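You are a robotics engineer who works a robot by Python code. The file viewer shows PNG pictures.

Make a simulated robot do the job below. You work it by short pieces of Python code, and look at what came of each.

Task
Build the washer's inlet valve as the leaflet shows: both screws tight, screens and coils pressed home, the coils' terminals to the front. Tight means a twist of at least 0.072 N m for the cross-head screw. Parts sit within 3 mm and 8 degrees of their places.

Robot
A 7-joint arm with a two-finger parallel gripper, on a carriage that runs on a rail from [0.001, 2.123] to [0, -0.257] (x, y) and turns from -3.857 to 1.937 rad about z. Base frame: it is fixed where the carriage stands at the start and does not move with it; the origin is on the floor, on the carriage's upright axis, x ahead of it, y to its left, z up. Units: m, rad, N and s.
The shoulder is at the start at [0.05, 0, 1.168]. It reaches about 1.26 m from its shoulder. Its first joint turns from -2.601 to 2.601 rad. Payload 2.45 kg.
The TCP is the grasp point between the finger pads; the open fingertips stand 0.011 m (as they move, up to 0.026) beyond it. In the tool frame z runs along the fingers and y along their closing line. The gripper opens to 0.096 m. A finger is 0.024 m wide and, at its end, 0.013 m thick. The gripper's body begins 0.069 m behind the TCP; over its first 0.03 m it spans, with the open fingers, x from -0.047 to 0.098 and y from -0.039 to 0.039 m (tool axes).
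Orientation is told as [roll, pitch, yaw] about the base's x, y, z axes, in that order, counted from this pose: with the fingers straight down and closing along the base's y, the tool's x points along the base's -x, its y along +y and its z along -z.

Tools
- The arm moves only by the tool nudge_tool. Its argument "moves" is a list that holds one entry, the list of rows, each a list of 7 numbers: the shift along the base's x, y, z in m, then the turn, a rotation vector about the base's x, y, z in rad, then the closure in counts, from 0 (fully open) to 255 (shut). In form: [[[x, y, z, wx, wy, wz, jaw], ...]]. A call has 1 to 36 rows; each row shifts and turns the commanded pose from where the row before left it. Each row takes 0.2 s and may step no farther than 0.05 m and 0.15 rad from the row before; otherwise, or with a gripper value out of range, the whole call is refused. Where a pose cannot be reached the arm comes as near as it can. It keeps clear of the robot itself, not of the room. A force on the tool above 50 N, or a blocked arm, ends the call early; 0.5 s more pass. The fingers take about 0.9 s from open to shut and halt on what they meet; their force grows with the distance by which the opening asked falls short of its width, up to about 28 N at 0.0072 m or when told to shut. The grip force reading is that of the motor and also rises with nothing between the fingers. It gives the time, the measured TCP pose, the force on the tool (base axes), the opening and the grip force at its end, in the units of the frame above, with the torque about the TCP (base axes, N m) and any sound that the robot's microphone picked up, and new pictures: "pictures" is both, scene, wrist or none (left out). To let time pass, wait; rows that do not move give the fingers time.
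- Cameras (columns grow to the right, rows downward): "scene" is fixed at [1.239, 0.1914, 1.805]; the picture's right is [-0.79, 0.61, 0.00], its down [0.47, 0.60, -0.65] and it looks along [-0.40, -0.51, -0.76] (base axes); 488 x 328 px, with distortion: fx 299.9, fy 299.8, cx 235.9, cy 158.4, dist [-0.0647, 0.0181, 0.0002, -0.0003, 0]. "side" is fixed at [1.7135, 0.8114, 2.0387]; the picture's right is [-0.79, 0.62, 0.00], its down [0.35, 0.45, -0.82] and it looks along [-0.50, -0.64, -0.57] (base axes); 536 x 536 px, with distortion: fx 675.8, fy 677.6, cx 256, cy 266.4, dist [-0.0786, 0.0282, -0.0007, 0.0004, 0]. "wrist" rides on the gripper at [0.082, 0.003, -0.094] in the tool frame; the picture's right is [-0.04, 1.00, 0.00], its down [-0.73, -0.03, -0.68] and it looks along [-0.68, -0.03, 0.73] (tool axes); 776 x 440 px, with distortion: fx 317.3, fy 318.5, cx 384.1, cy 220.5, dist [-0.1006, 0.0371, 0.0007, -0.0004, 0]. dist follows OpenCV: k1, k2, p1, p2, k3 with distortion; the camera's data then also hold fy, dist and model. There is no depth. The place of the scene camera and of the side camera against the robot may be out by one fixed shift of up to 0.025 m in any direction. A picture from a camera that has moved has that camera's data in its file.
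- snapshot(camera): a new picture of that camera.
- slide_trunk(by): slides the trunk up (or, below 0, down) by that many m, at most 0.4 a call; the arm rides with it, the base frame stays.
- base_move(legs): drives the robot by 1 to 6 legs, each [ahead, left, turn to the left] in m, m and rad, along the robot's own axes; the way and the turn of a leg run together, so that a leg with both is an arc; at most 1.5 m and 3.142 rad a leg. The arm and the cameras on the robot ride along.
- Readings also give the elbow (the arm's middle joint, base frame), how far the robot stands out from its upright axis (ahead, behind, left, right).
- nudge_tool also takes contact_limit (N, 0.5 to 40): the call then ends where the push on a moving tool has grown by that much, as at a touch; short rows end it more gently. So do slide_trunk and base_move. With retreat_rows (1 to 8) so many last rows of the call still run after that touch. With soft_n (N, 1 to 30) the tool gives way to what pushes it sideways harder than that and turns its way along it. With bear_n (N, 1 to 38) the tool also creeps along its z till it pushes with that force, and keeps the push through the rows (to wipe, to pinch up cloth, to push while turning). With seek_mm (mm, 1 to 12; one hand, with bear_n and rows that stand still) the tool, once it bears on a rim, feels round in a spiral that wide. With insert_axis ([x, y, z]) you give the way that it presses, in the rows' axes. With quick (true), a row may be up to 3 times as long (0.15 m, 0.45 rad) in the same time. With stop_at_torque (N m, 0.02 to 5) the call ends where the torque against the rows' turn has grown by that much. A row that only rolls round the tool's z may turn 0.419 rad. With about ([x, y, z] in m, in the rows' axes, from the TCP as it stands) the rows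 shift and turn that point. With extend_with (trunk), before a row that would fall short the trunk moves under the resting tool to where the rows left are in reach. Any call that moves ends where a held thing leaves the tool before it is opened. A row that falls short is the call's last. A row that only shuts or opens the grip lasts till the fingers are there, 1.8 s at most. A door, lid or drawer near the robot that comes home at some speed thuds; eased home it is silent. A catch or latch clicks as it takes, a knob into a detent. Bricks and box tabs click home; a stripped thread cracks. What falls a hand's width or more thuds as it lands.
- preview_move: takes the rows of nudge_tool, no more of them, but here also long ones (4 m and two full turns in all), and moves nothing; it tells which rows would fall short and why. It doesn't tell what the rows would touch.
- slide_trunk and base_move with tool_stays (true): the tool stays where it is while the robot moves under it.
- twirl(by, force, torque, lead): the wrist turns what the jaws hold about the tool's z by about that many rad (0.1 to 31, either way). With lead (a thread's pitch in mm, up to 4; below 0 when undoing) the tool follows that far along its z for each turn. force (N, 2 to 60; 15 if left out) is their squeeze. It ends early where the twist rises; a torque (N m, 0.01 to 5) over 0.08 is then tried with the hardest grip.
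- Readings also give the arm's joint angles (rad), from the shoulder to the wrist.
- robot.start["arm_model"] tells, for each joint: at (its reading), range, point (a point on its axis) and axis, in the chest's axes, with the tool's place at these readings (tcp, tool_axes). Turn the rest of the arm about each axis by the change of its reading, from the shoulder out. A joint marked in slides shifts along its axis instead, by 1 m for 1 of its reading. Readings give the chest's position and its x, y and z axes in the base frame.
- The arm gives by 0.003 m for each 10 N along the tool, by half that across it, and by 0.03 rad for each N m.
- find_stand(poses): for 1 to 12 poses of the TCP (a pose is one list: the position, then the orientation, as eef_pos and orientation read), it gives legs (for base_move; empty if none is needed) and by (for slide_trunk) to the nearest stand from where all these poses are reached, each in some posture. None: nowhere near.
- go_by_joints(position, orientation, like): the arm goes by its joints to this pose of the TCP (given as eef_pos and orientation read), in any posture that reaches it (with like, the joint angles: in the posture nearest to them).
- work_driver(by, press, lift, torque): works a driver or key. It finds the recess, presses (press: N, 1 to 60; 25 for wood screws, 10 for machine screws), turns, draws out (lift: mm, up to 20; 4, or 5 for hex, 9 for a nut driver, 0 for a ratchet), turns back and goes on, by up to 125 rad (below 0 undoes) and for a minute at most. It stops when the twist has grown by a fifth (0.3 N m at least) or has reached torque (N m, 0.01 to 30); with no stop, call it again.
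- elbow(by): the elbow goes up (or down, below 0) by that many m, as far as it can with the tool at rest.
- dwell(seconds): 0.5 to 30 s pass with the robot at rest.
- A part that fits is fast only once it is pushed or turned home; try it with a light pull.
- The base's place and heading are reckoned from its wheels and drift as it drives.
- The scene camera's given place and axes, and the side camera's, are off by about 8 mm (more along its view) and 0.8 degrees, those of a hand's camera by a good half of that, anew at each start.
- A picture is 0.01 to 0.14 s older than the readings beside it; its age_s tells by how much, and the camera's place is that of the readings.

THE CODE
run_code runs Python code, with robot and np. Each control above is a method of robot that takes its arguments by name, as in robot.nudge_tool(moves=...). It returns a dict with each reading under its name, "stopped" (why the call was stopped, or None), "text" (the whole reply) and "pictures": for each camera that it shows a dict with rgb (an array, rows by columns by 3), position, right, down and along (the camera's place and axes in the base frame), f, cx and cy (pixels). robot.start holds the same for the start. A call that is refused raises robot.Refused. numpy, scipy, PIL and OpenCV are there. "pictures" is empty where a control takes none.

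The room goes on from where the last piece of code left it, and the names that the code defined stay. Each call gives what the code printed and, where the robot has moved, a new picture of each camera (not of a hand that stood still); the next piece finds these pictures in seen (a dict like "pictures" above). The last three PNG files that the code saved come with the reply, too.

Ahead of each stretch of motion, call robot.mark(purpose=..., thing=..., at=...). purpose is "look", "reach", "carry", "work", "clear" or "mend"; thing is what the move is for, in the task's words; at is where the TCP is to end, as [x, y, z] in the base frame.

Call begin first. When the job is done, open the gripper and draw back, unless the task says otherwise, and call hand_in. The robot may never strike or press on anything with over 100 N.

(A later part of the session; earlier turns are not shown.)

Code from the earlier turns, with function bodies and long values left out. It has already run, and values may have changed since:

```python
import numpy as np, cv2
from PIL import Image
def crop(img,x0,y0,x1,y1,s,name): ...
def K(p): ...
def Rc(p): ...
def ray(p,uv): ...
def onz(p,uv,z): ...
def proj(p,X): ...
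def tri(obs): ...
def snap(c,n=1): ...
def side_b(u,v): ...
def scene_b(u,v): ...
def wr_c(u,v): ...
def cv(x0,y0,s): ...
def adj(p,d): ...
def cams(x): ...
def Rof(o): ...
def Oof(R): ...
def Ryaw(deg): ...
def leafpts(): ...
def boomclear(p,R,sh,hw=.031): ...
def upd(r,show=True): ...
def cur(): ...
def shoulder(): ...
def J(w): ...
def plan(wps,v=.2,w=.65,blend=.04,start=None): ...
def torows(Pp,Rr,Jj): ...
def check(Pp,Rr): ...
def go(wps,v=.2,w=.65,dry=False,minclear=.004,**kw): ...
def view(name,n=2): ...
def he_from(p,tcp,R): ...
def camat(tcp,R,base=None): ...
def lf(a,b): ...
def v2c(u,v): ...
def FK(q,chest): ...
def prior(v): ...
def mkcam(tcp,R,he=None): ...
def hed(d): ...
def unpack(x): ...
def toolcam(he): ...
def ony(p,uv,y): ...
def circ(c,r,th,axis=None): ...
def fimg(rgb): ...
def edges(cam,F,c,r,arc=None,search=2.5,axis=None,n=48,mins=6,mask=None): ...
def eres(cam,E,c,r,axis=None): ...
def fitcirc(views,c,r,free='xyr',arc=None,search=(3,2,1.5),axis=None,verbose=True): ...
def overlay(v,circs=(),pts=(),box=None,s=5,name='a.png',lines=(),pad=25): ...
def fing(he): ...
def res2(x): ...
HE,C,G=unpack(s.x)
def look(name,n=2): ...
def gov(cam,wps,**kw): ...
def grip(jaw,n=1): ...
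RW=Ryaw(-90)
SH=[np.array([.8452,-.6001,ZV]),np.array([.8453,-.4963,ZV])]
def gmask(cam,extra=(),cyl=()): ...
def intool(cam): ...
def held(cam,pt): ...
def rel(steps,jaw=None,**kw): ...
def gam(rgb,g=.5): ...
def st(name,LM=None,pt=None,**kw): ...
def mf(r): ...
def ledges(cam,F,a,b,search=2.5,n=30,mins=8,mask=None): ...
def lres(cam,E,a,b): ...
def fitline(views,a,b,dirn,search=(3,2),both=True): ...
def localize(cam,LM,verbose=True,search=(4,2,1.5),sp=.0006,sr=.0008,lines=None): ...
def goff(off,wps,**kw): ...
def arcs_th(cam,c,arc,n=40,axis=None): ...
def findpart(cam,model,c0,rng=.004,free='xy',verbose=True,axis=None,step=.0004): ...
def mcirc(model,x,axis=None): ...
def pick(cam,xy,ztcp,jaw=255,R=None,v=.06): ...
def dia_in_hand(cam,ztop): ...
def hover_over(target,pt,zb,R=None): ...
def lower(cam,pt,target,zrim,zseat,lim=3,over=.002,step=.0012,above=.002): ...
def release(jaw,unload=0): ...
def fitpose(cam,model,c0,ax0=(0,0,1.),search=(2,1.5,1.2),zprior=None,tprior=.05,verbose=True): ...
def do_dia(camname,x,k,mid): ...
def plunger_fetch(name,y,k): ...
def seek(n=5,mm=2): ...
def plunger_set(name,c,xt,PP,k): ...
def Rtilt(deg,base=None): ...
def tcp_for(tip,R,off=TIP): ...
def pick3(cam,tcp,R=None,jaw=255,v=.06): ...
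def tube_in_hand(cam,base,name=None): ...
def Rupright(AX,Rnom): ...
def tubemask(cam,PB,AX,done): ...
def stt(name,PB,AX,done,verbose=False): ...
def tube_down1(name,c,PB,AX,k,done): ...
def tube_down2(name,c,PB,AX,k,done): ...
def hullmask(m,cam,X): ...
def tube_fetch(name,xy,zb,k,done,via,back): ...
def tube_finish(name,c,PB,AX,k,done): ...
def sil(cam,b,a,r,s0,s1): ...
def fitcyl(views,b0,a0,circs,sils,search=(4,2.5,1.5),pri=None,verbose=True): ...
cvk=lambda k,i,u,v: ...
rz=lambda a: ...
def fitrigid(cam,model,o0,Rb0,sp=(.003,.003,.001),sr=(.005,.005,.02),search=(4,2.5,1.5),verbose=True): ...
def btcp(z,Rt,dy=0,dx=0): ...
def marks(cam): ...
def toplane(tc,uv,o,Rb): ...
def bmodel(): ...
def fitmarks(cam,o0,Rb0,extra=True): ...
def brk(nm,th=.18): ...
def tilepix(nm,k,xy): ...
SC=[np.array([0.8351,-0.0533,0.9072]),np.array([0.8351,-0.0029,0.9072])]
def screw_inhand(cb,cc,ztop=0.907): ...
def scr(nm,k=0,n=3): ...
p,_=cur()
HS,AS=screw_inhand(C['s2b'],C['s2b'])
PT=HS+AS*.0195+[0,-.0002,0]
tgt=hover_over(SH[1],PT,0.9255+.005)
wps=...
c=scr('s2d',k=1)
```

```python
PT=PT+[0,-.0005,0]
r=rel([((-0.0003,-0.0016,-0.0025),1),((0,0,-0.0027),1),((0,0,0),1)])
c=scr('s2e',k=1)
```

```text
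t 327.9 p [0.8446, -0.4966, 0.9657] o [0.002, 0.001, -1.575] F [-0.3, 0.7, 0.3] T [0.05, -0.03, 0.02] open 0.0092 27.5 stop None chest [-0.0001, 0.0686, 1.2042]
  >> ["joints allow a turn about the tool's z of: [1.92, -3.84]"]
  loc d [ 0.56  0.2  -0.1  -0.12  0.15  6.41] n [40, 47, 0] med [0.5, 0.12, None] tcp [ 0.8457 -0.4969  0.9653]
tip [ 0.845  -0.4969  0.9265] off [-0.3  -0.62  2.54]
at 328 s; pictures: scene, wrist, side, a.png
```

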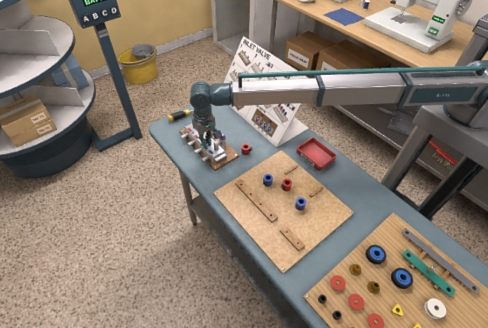

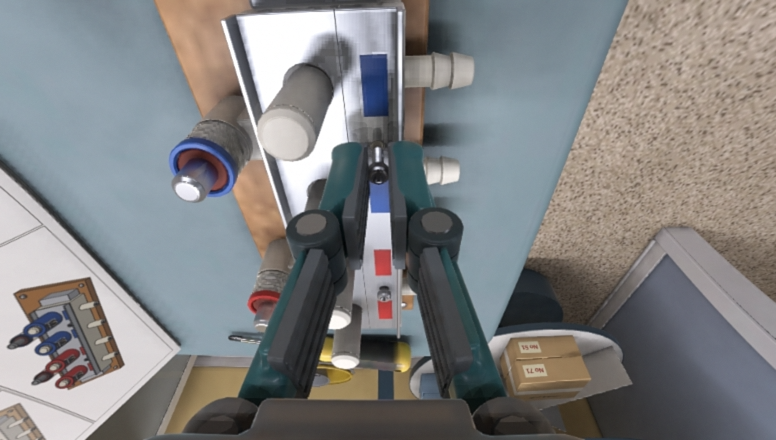

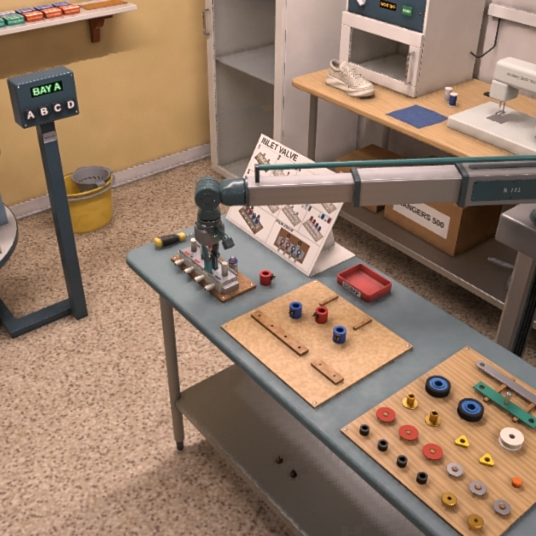

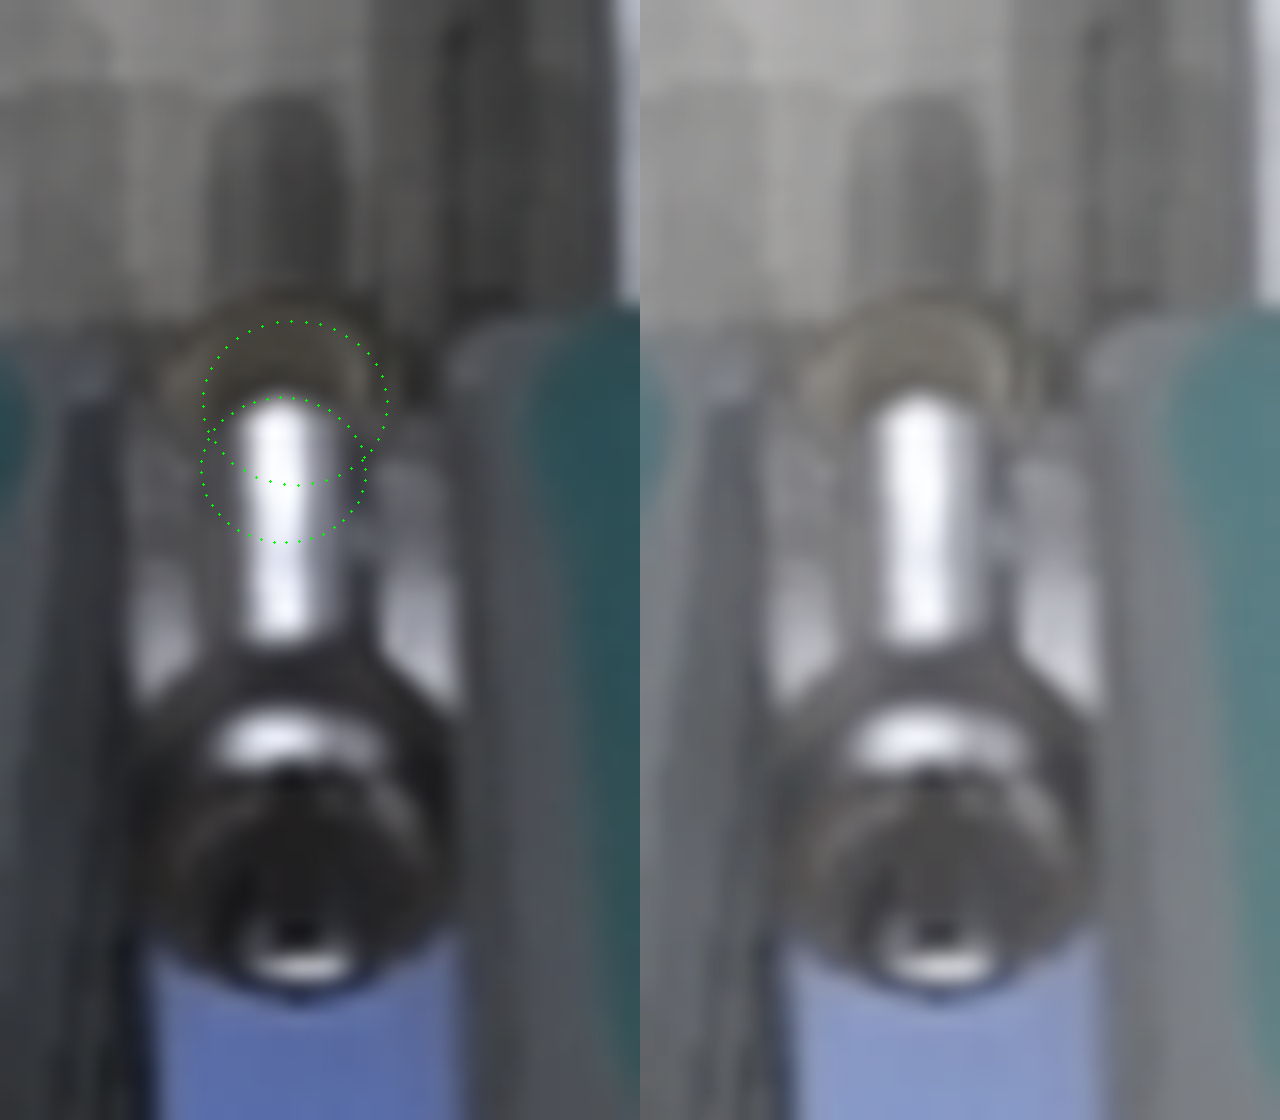

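```python
r=rel([((-0.0003,0.0009,-0.0004),1),((0,0,0),1),((0,0,-0.0065),7),((0,0,0),1)],contact_limit=2.5)
c=scr('s2f',k=1)
```

```text
t 330.3 p [0.8453, -0.4965, 0.961] o [0.002, 0.001, -1.575] F [0.7, 0.1, 1.4] T [0.0, -0.03, 0.0] open 0.0092 28.2 stop stopped in row 10: the force on the tool changed by as much as was asked; the commanded pose now lies on the row's line, as far along as the tool got chest [-0.0001, 0.0686, 1.2041]
  >> ["joints allow a turn about the tool's z of: [1.92, -3.84]", "stopped in row 10: the force on the tool changed by as much as was asked; the commanded pose now lies on the row's line, as far along as the tool got"]
  loc d [-0.8  -0.7  -0.33 -0.01 -0.   -4.64] n [35, 46, 0] med [0.27, 0.11, None] tcp [ 0.8448 -0.497   0.9605]
tip [ 0.8442 -0.497   0.9218] off [-1.14 -0.68 -2.22]
at 330 s; pictures: scene, wrist, side, a.png
```

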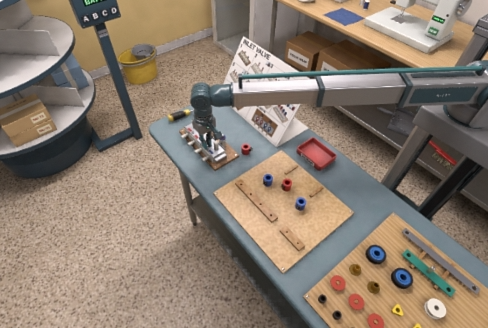

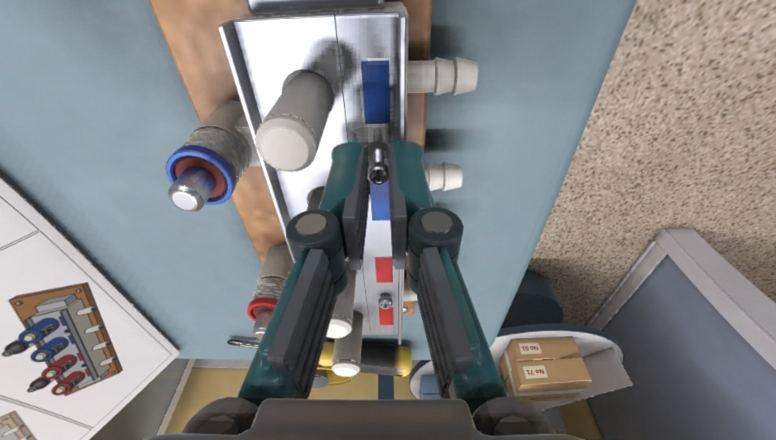

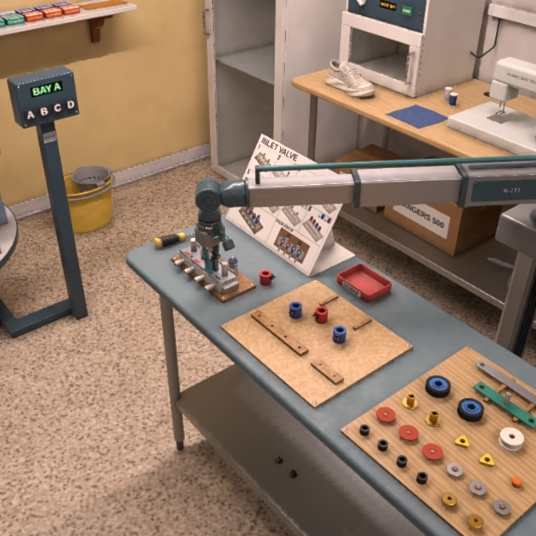

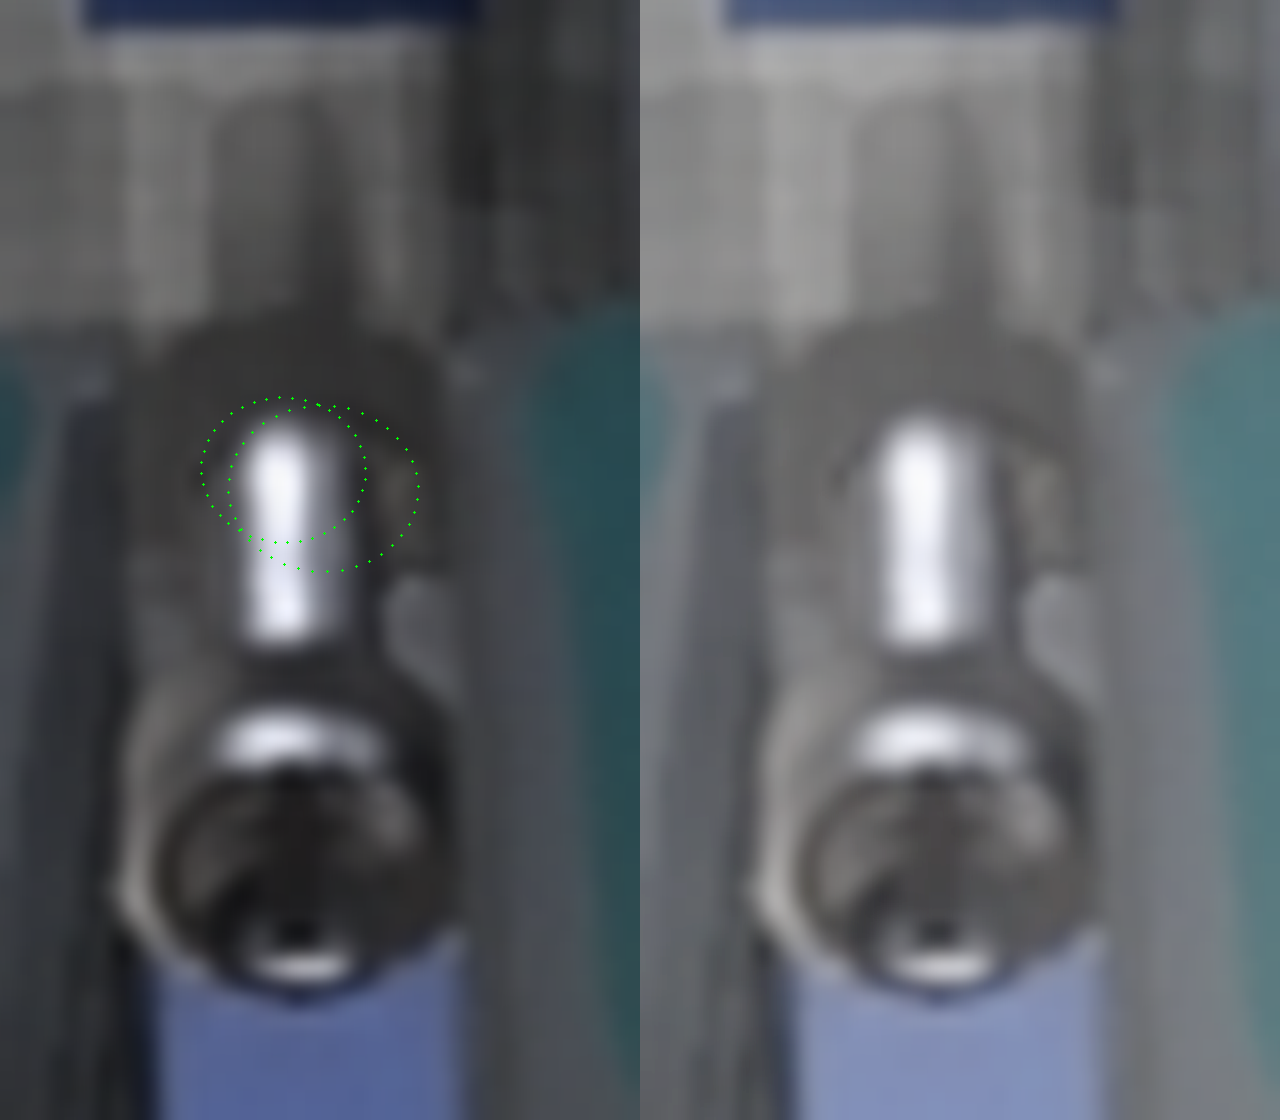

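```python
r=rel([((0.0006,0.0002,0.0005),1)])
robot.mark(purpose='clear',thing='screw',at=[0.8455,-0.496,1.03])
r=grip(J(0.02))
c=scr('s2h',k=1); c['mask']=None
for z in (0.933,0.934,0.935): fitcirc([c],np.array([0.845,-0.4963,z]),0.0038,free='xyr',search=(2,1.5,1.2))
Image.fromarray(cv2.resize(c['rgb'][110:210,330:430],None,fx=12,fy=12,interpolation=cv2.INTER_LANCZOS4)).save('b.png')
```

```text
t 330.7 p [0.8453, -0.4965, 0.961] o [0.002, 0.001, -1.575] F [-0.7, 1.0, 3.3] T [0.04, -0.02, 0.01] open 0.0092 28.0 stop None chest [-0.0001, 0.0686, 1.2042]
  >> ["joints allow a turn about the tool's z of: [1.92, -3.84]"]
t 331.9 p [0.8456, -0.4967, 0.9612] o [0.002, -0.001, -1.575] F [-0.1, 0.7, 0.1] T [-0.03, 0.04, 0.0] open 0.0201 0.1 stop None chest [-0.0001, 0.0686, 1.2042]
  >> ['mean force: [-0.15, 0.01, -0.03]', "joints allow a turn about the tool's z of: [1.92, -3.84]"]
  loc d [-0.52 -0.56  0.    2.8  -1.01 -3.17] n [26, 48, 11] med [0.22, 0.22, 0.39] tcp [ 0.8454 -0.497   0.961 ]
tip [ 0.8447 -0.4969  0.9223] off [-0.57 -0.64 -1.72]
  circle [ 0.8457 -0.496   0.933 ] d=7.61mm n 38 med 0.28
  circle [ 0.8452 -0.4962  0.934 ] d=7.88mm n 33 med 0.10
  circle [ 0.8458 -0.4957  0.935 ] d=6.82mm n 36 med 0.14
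at 332 s; pictures: scene, wrist, side, a.png, b.png
```

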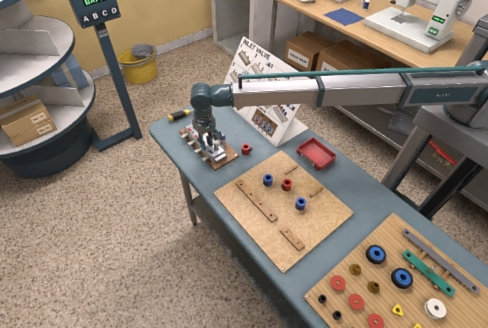

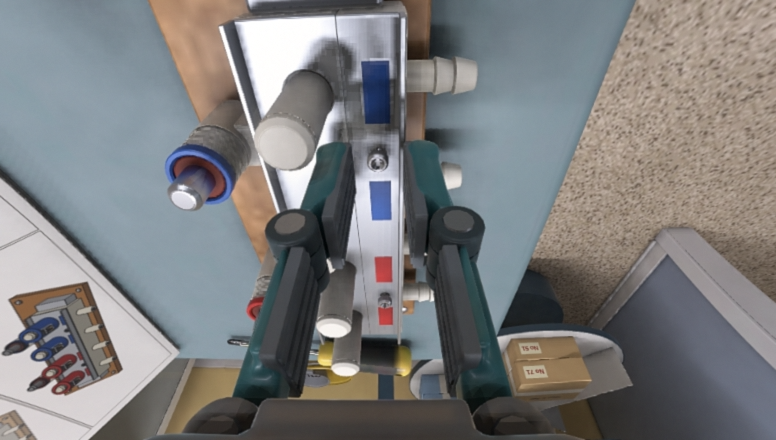

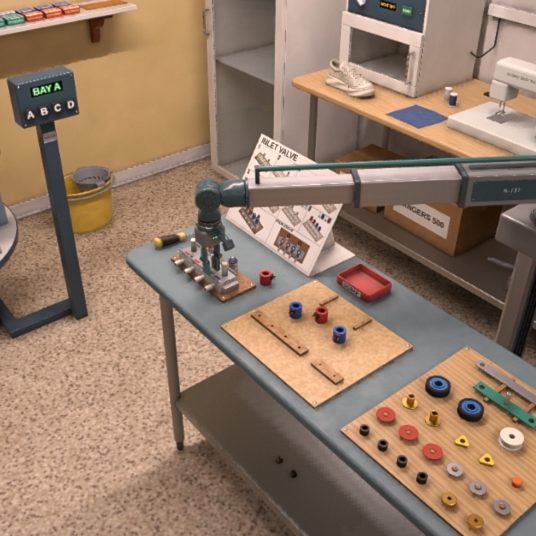

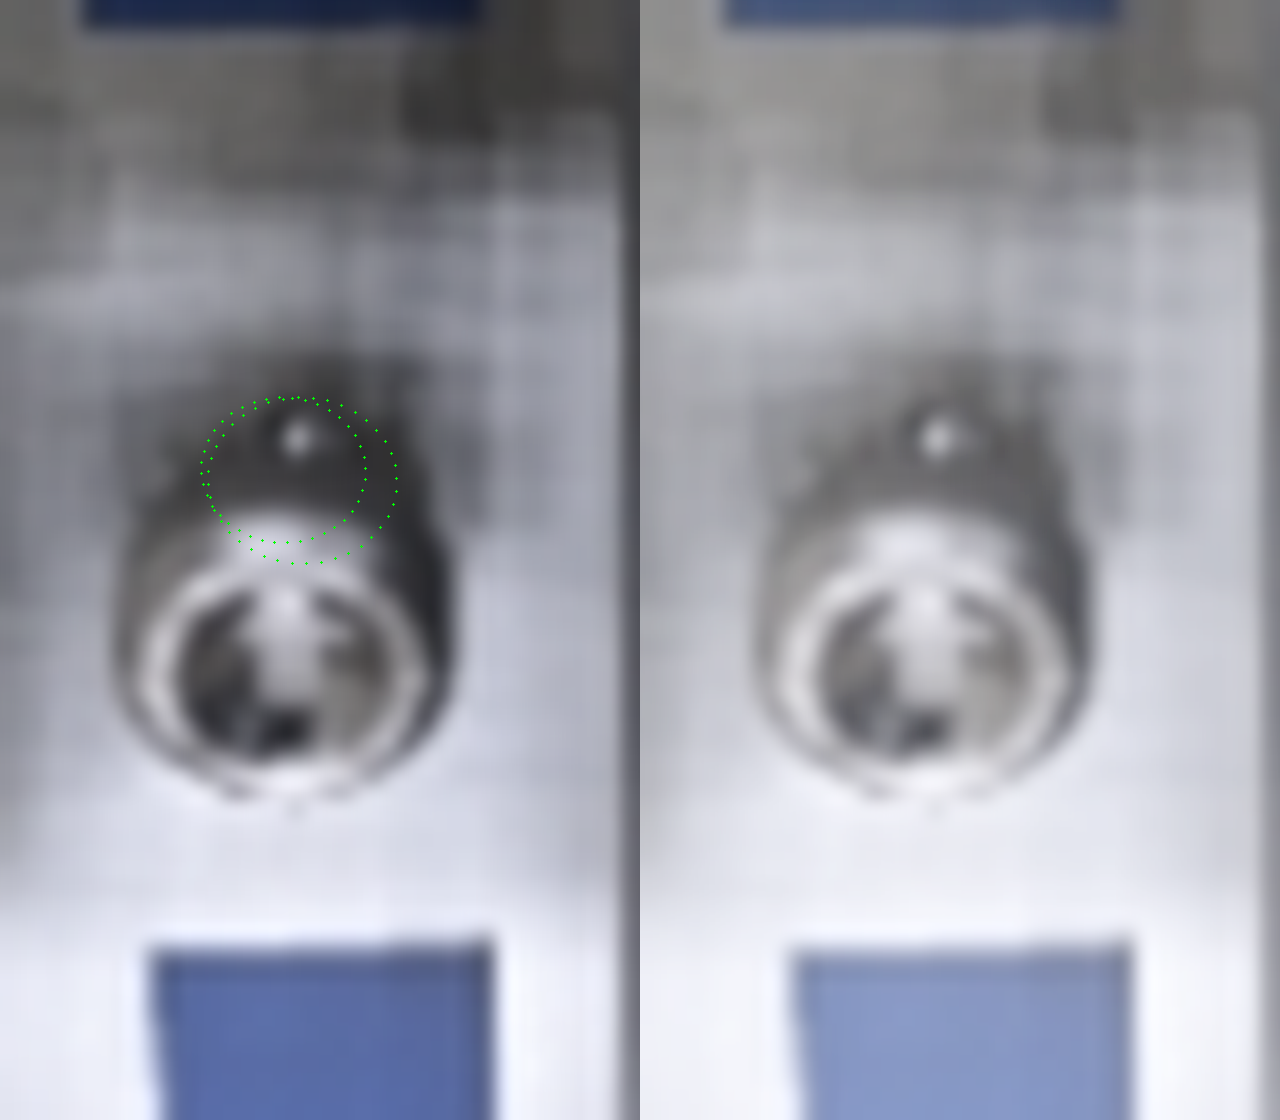

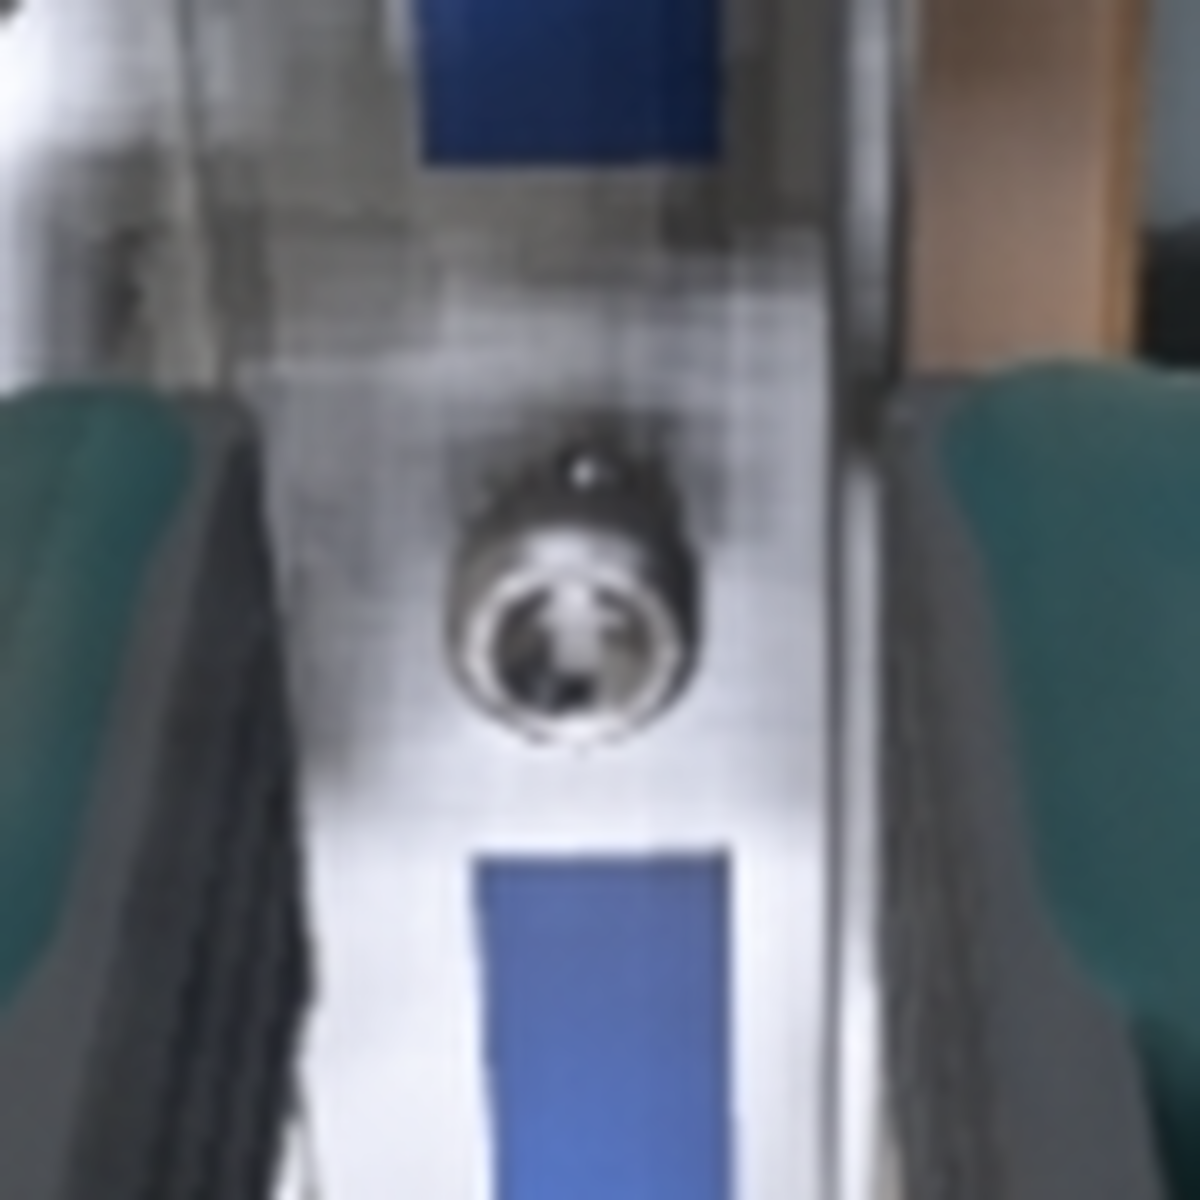

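```python
D0=np.array([0.77,-0.762,0.895])
cands=[]
for nm,c in C.items():
    d=D0-c['position']; z=d@c['along']
    if z>0.03 and np.linalg.norm(d)<0.36 and np.linalg.norm(d)<1.5*z:
        uv=proj(c,D0[None])[0]
        if 10<uv[0]<766 and 10<uv[1]<400: cands.append((nm,np.linalg.norm(d).round(3),(d/np.linalg.norm(d)).round(2).tolist(),uv.round().tolist(),c['open']))
for x in sorted(cands,key=lambda t:t[1])[:200:3]: print(x)
ims=[]
for nm in ['s1h','s1d','bk6','bk10','v1','v3']:
    c=C[nm]; uv=proj(c,np.array([[0.65,-0.75,0.885],[0.89,-0.78,0.895]])); x0=int(max(0,uv[:,0].min()-10)); x1=int(min(776,uv[:,0].max()+10)); y0=int(max(0,uv[:,1].min()-25)); y1=int(min(440,uv[:,1].max()+25))
    print(nm,x0,y0,x1,y1)
    im=c['rgb'][y0:y1,x0:x1]
    if im.size: s=1400/im.shape[1]; ims.append(cv2.resize(im,(1400,int(im.shape[0]*s)),interpolation=cv2.INTER_LANCZOS4))
Image.fromarray(np.vstack(ims[:4])).save('a.png')
```

```text
('d1d', np.float64(0.256), [-0.21, -0.8, -0.56], [323.0, 294.0], 0.0128)
('p1d', np.float64(0.264), [-0.2, -0.78, -0.6], [326.0, 277.0], 0.0073)
('h1b', np.float64(0.28), [-0.02, -0.83, -0.56], [385.0, 299.0], 0.0137)
('h1c', np.float64(0.281), [-0.02, -0.83, -0.56], [385.0, 299.0], 0.0137)
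('h1f', np.float64(0.281), [-0.02, -0.83, -0.56], [385.0, 298.0], 0.0137)
('h1m', np.float64(0.281), [-0.02, -0.83, -0.56], [385.0, 299.0], 0.0137)
('h1q', np.float64(0.281), [-0.02, -0.83, -0.56], [385.0, 299.0], 0.0137)
('h1', np.float64(0.285), [-0.02, -0.81, -0.58], [387.0, 290.0], 0.0137)
('tAc', np.float64(0.287), [-0.19, -0.84, -0.51], [328.0, 198.0], 0.0176)
('s1g', np.float64(0.289), [-0.28, -0.81, -0.52], [301.0, 307.0], 0.009)
('s1e', np.float64(0.291), [-0.28, -0.8, -0.53], [303.0, 302.0], 0.009)
('d2c', np.float64(0.301), [-0.18, -0.86, -0.47], [331.0, 329.0], 0.0133)
('tBf', np.float64(0.311), [-0.17, -0.84, -0.51], [335.0, 306.0], 0.0176)
('tBd', np.float64(0.319), [-0.17, -0.82, -0.55], [337.0, 293.0], 0.0176)
('bk6', np.float64(0.339), [-0.18, -0.86, -0.47], [333.0, 327.0], 0.0594)
('d3c', np.float64(0.345), [-0.16, -0.9, -0.41], [339.0, 353.0], 0.0126)
('bk8', np.float64(0.349), [-0.17, -0.89, -0.42], [338.0, 285.0], 0.0594)
('p3d', np.float64(0.352), [-0.15, -0.88, -0.45], [341.0, 338.0], 0.007)
('p3c', np.float64(0.357), [-0.15, -0.87, -0.47], [343.0, 331.0], 0.007)
s1h 159 264 449 340
s1d 165 252 449 328
bk6 208 286 459 358
bk10 225 231 453 298
v1 325 139 541 226
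v3 302 309 487 373
at 332 s; pictures: a.png
```

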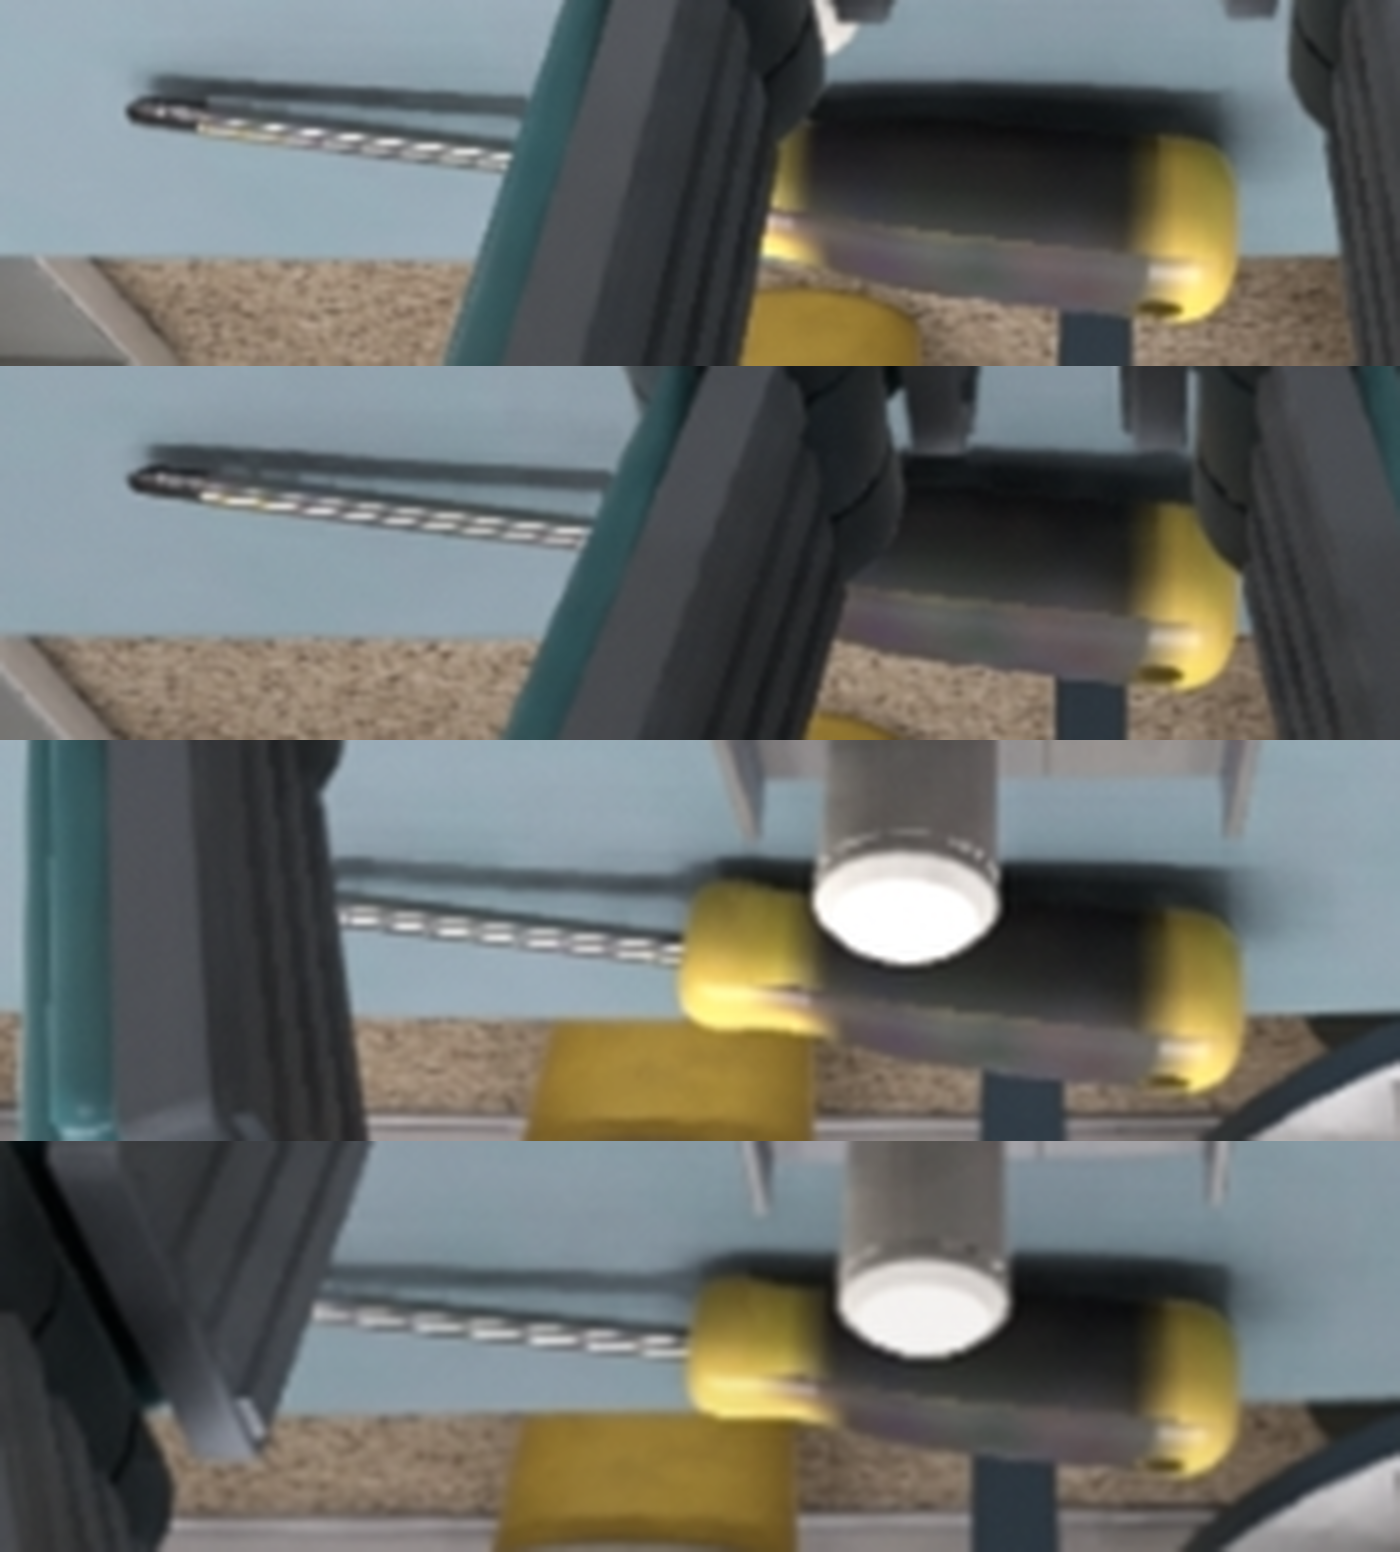

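```python
ims=[]
for nm in ['v0','v1','v2','v3','v4','o1','h1q','tLg','tAc']:
    c=C[nm]; P_=np.array([[0.65,-0.75,0.885],[0.89,-0.78,0.895]])
    if ((P_-c['position'])@c['along']).min()<.05: continue
    uv=proj(c,P_); x0=int(max(0,uv[:,0].min()-10)); x1=int(min(776,uv[:,0].max()+10)); y0=int(max(0,uv[:,1].min()-18)); y1=int(min(440,uv[:,1].max()+18))
    d=D0-c['position']; print(nm,x0,y0,x1,y1,c['position'].round(3),(d/np.linalg.norm(d)).round(2))
    im=c['rgb'][y0:y1,x0:x1]
    if im.size: s=1000/im.shape[1]; im=cv2.resize(im,(1000,int(im.shape[0]*s)),interpolation=cv2.INTER_LANCZOS4); cv2.putText(im,nm,(5,20),0,.7,(0,255,0),2); ims.append(im)
Image.fromarray(np.vstack(ims[:4])).save('a.png'); Image.fromarray(np.vstack(ims[4:])).save('b.png')
```

```text
v0 341 124 366 271 [ 0.414 -0.7    1.317] [ 0.64 -0.11 -0.76]
v1 325 146 541 219 [ 0.697 -0.549  1.194] [ 0.19 -0.57 -0.8 ]
v2 650 0 776 178 [ 0.748 -0.418  1.135] [ 0.05 -0.82 -0.57]
v3 302 316 487 366 [ 0.766 -0.328  1.104] [ 0.01 -0.9  -0.43]
v4 305 376 447 422 [ 0.805 -0.099  1.094] [-0.05 -0.96 -0.29]
o1 252 272 484 328 [ 0.795 -0.458  1.088] [-0.07 -0.84 -0.53]
h1q 238 263 527 324 [ 0.776 -0.529  1.051] [-0.02 -0.83 -0.56]
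tLg 248 141 447 183 [ 0.824 -0.341  0.962] [-0.13 -0.98 -0.16]
tAc 186 166 469 223 [ 0.824 -0.521  1.042] [-0.19 -0.84 -0.51]
at 332 s; pictures: b.png
```

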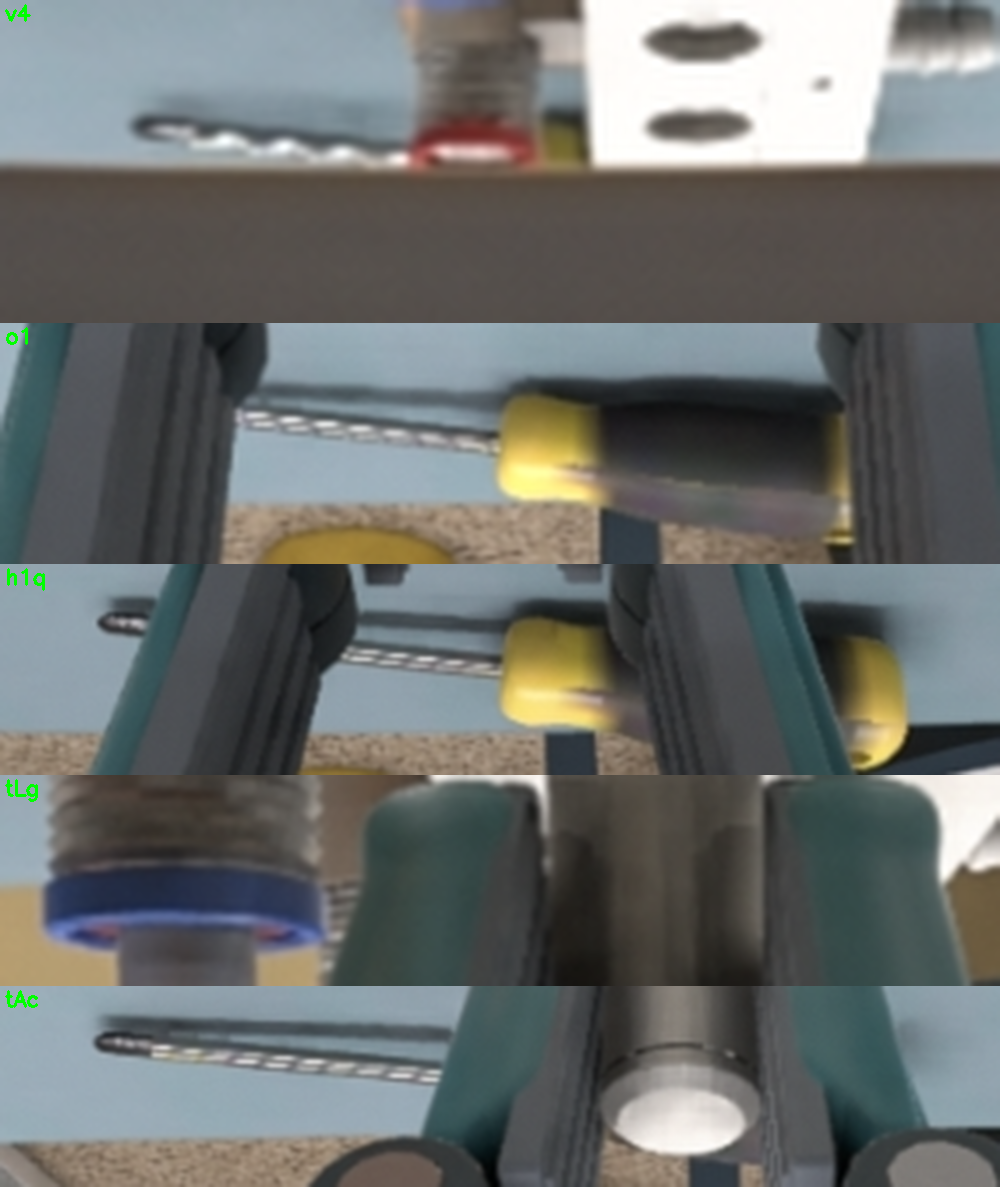

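```python
c=C['v1']; Image.fromarray(cv2.resize(c['rgb'][130:240,315:555],None,fx=6,fy=6,interpolation=cv2.INTER_LANCZOS4)).save('a.png')
Image.fromarray(cv2.resize(c['rgb'],None,fx=2,fy=2,interpolation=cv2.INTER_LANCZOS4)).save('b.png')
Image.fromarray(cv2.resize(C['v0']['rgb'],None,fx=2,fy=2,interpolation=cv2.INTER_LANCZOS4)).save('c.png')
```

```text
at 332 s; pictures: a.png, b.png, c.png
```

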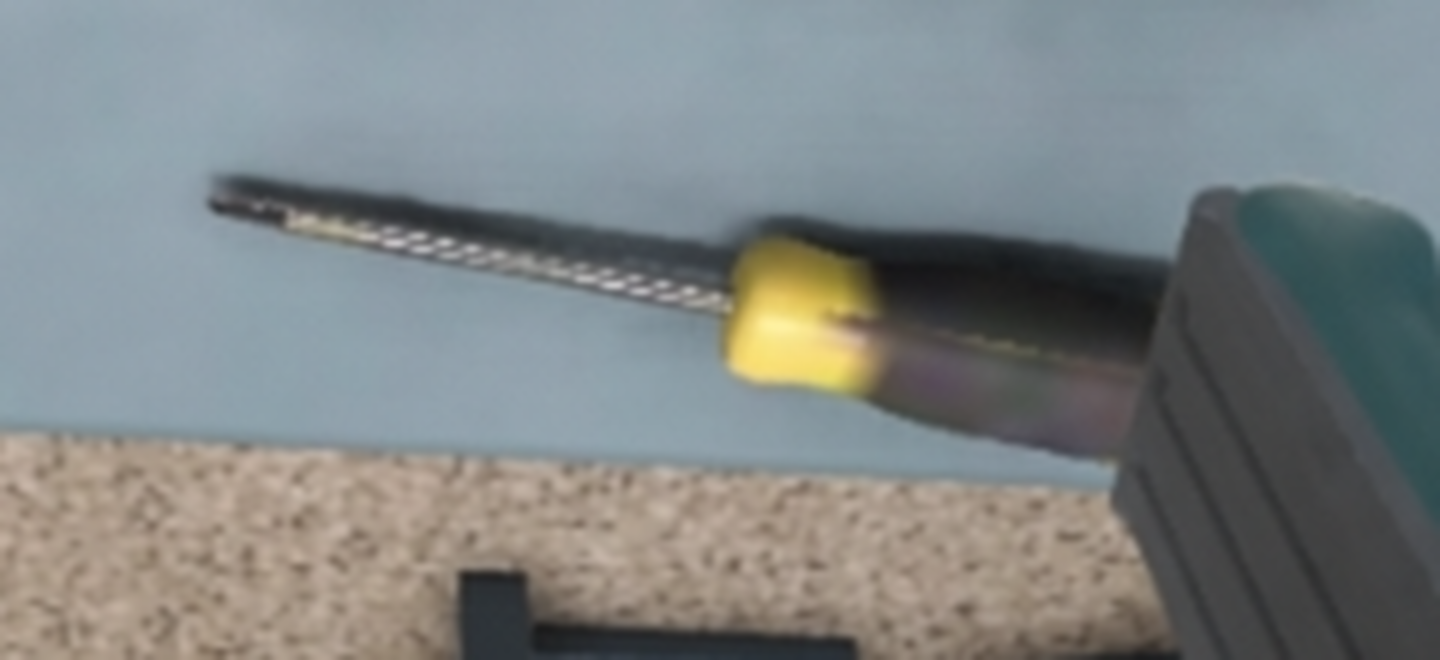

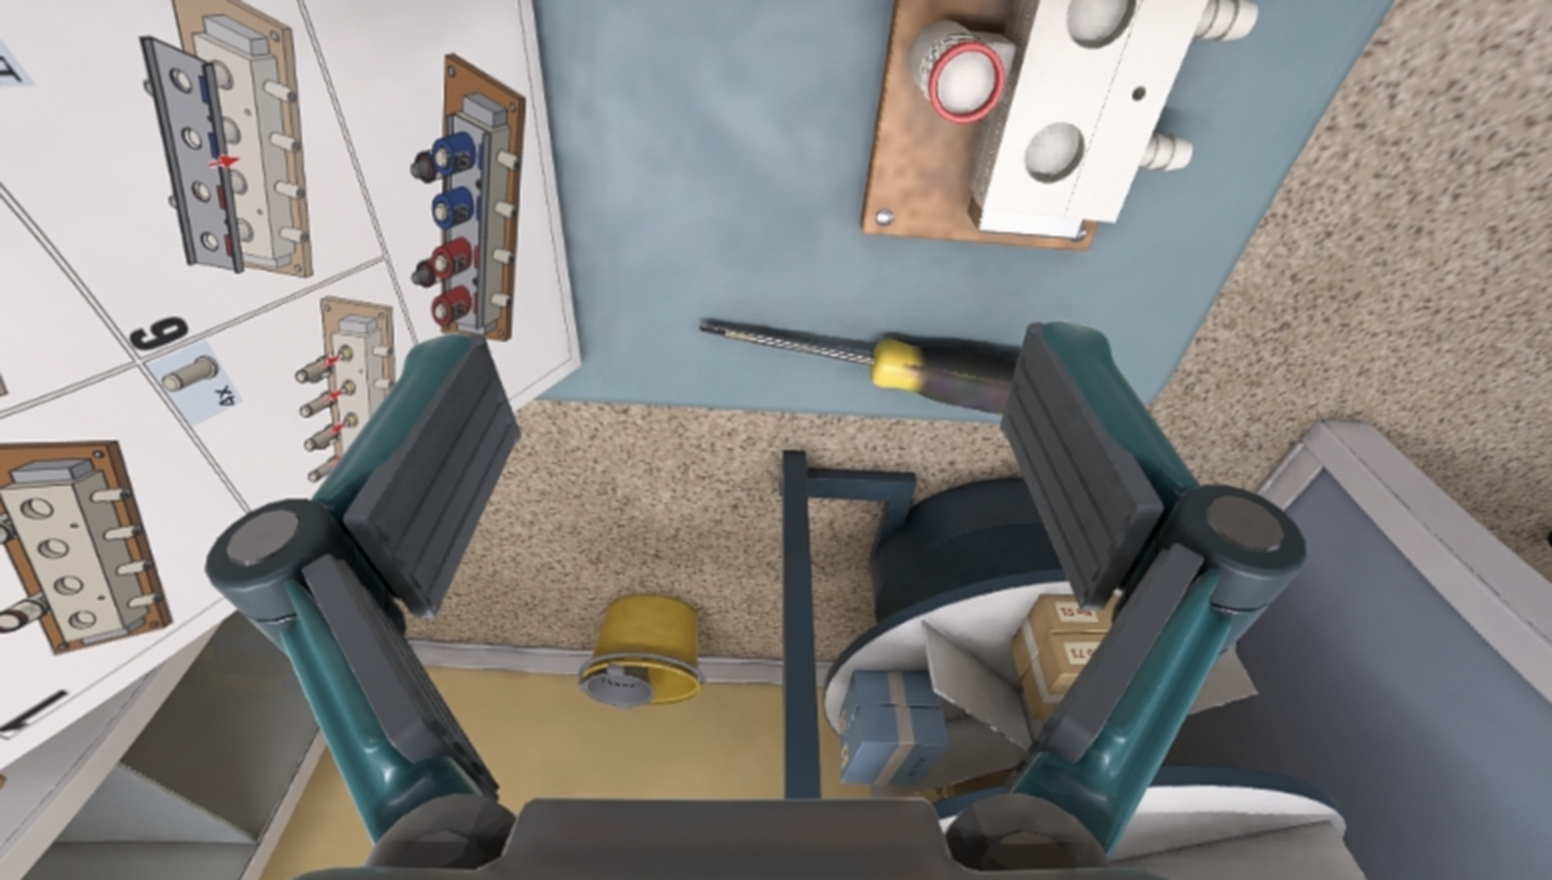

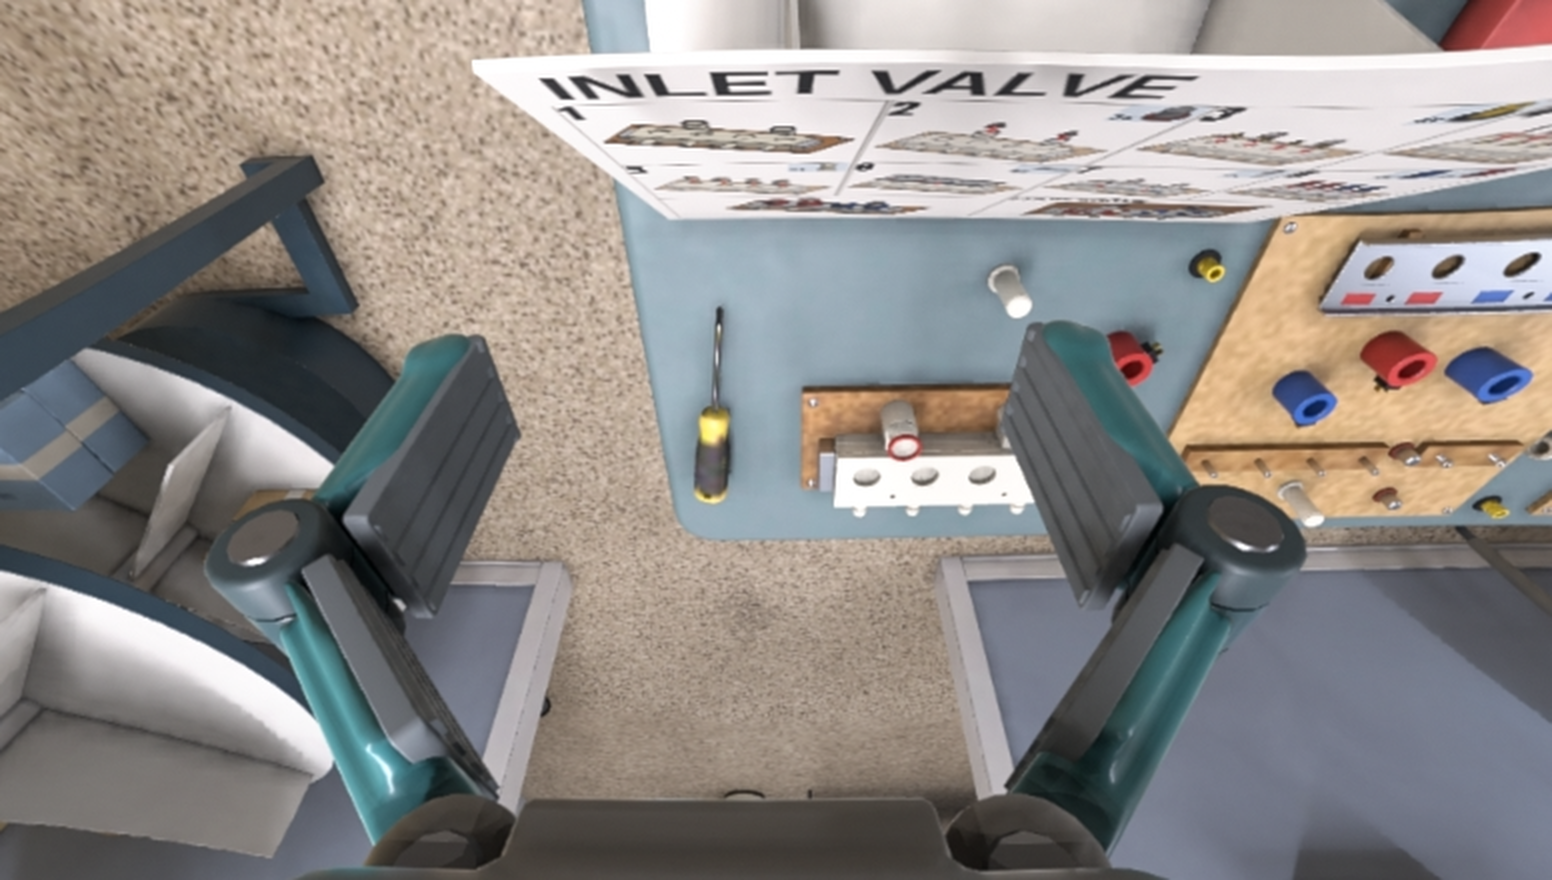

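```python
tipD,e=tri([(C['s1h'],np.array([185.0,286.3])),(C['s1d'],np.array([190.9,274.8])),(C['v1'],np.array([349.0,163.3])),(C['v0'],np.array([359.7,153.2]))]); print(tipD.round(4),e)
jun,e=tri([(C['bk6'],np.array([330.3,323.7])),(C['v1'],np.array([436.2,179.8])),(C['v0'],np.array([357.8,203.7]))]); print(jun.round(4),e)
print(onz(C['s1h'],np.array([185.0,286.3]),0.885),onz(C['v1'],np.array([349.0,163.3]),0.885))
axD=(jun-tipD)/np.linalg.norm(jun-tipD); print(axD,np.linalg.norm(jun-tipD))
PROF=[(0.0,.001),(.004,.003),(.1,.003),(.1,.009),(.105,.0125),(.12,.012),(.15,.015),(.19,.015),(.198,.012),(.202,.006)]
def dcirc(t,a,prof=None): return [(t+a*s,r_,a) for s,r_ in (prof or PROF)]
ims=[]
for nm in ['s1h','bk6','v1','o1']:
    c=C[nm]; uv=proj(c,np.array([[0.65,-0.75,0.885],[0.89,-0.78,0.895]])); x0=int(max(0,uv[:,0].min()-10)); y0=int(max(0,uv[:,1].min()-22))
    ims.append(overlay(c,dcirc(tipD,axD),box=[x0,y0,x0+290,y0+72],s=5,name=None))
Image.fromarray(np.vstack(ims)).save('a.png')
overlay(C['v0'],dcirc(tipD,axD),box=[330,140,385,265],s=10,name='b.png');
```

```text
[ 0.6669 -0.746   0.8854] [array([0. , 0.8]), array([-0.2,  0.3]), array([ 0.7, -0.4]), array([ 0.1, -0.5])]
[ 0.7665 -0.7579  0.8921] [array([-1. , -1.7]), array([-0.6, -0.2]), array([-0.6,  1.4])]
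[ 0.66698344 -0.74541671  0.885     ] [ 0.66606449 -0.74684767  0.885     ]
[ 0.99064932 -0.11905235  0.06663678] 0.10052571907527875
b.png box [330, 140, 385, 265] s 10
at 332 s; pictures: a.png, b.png
```

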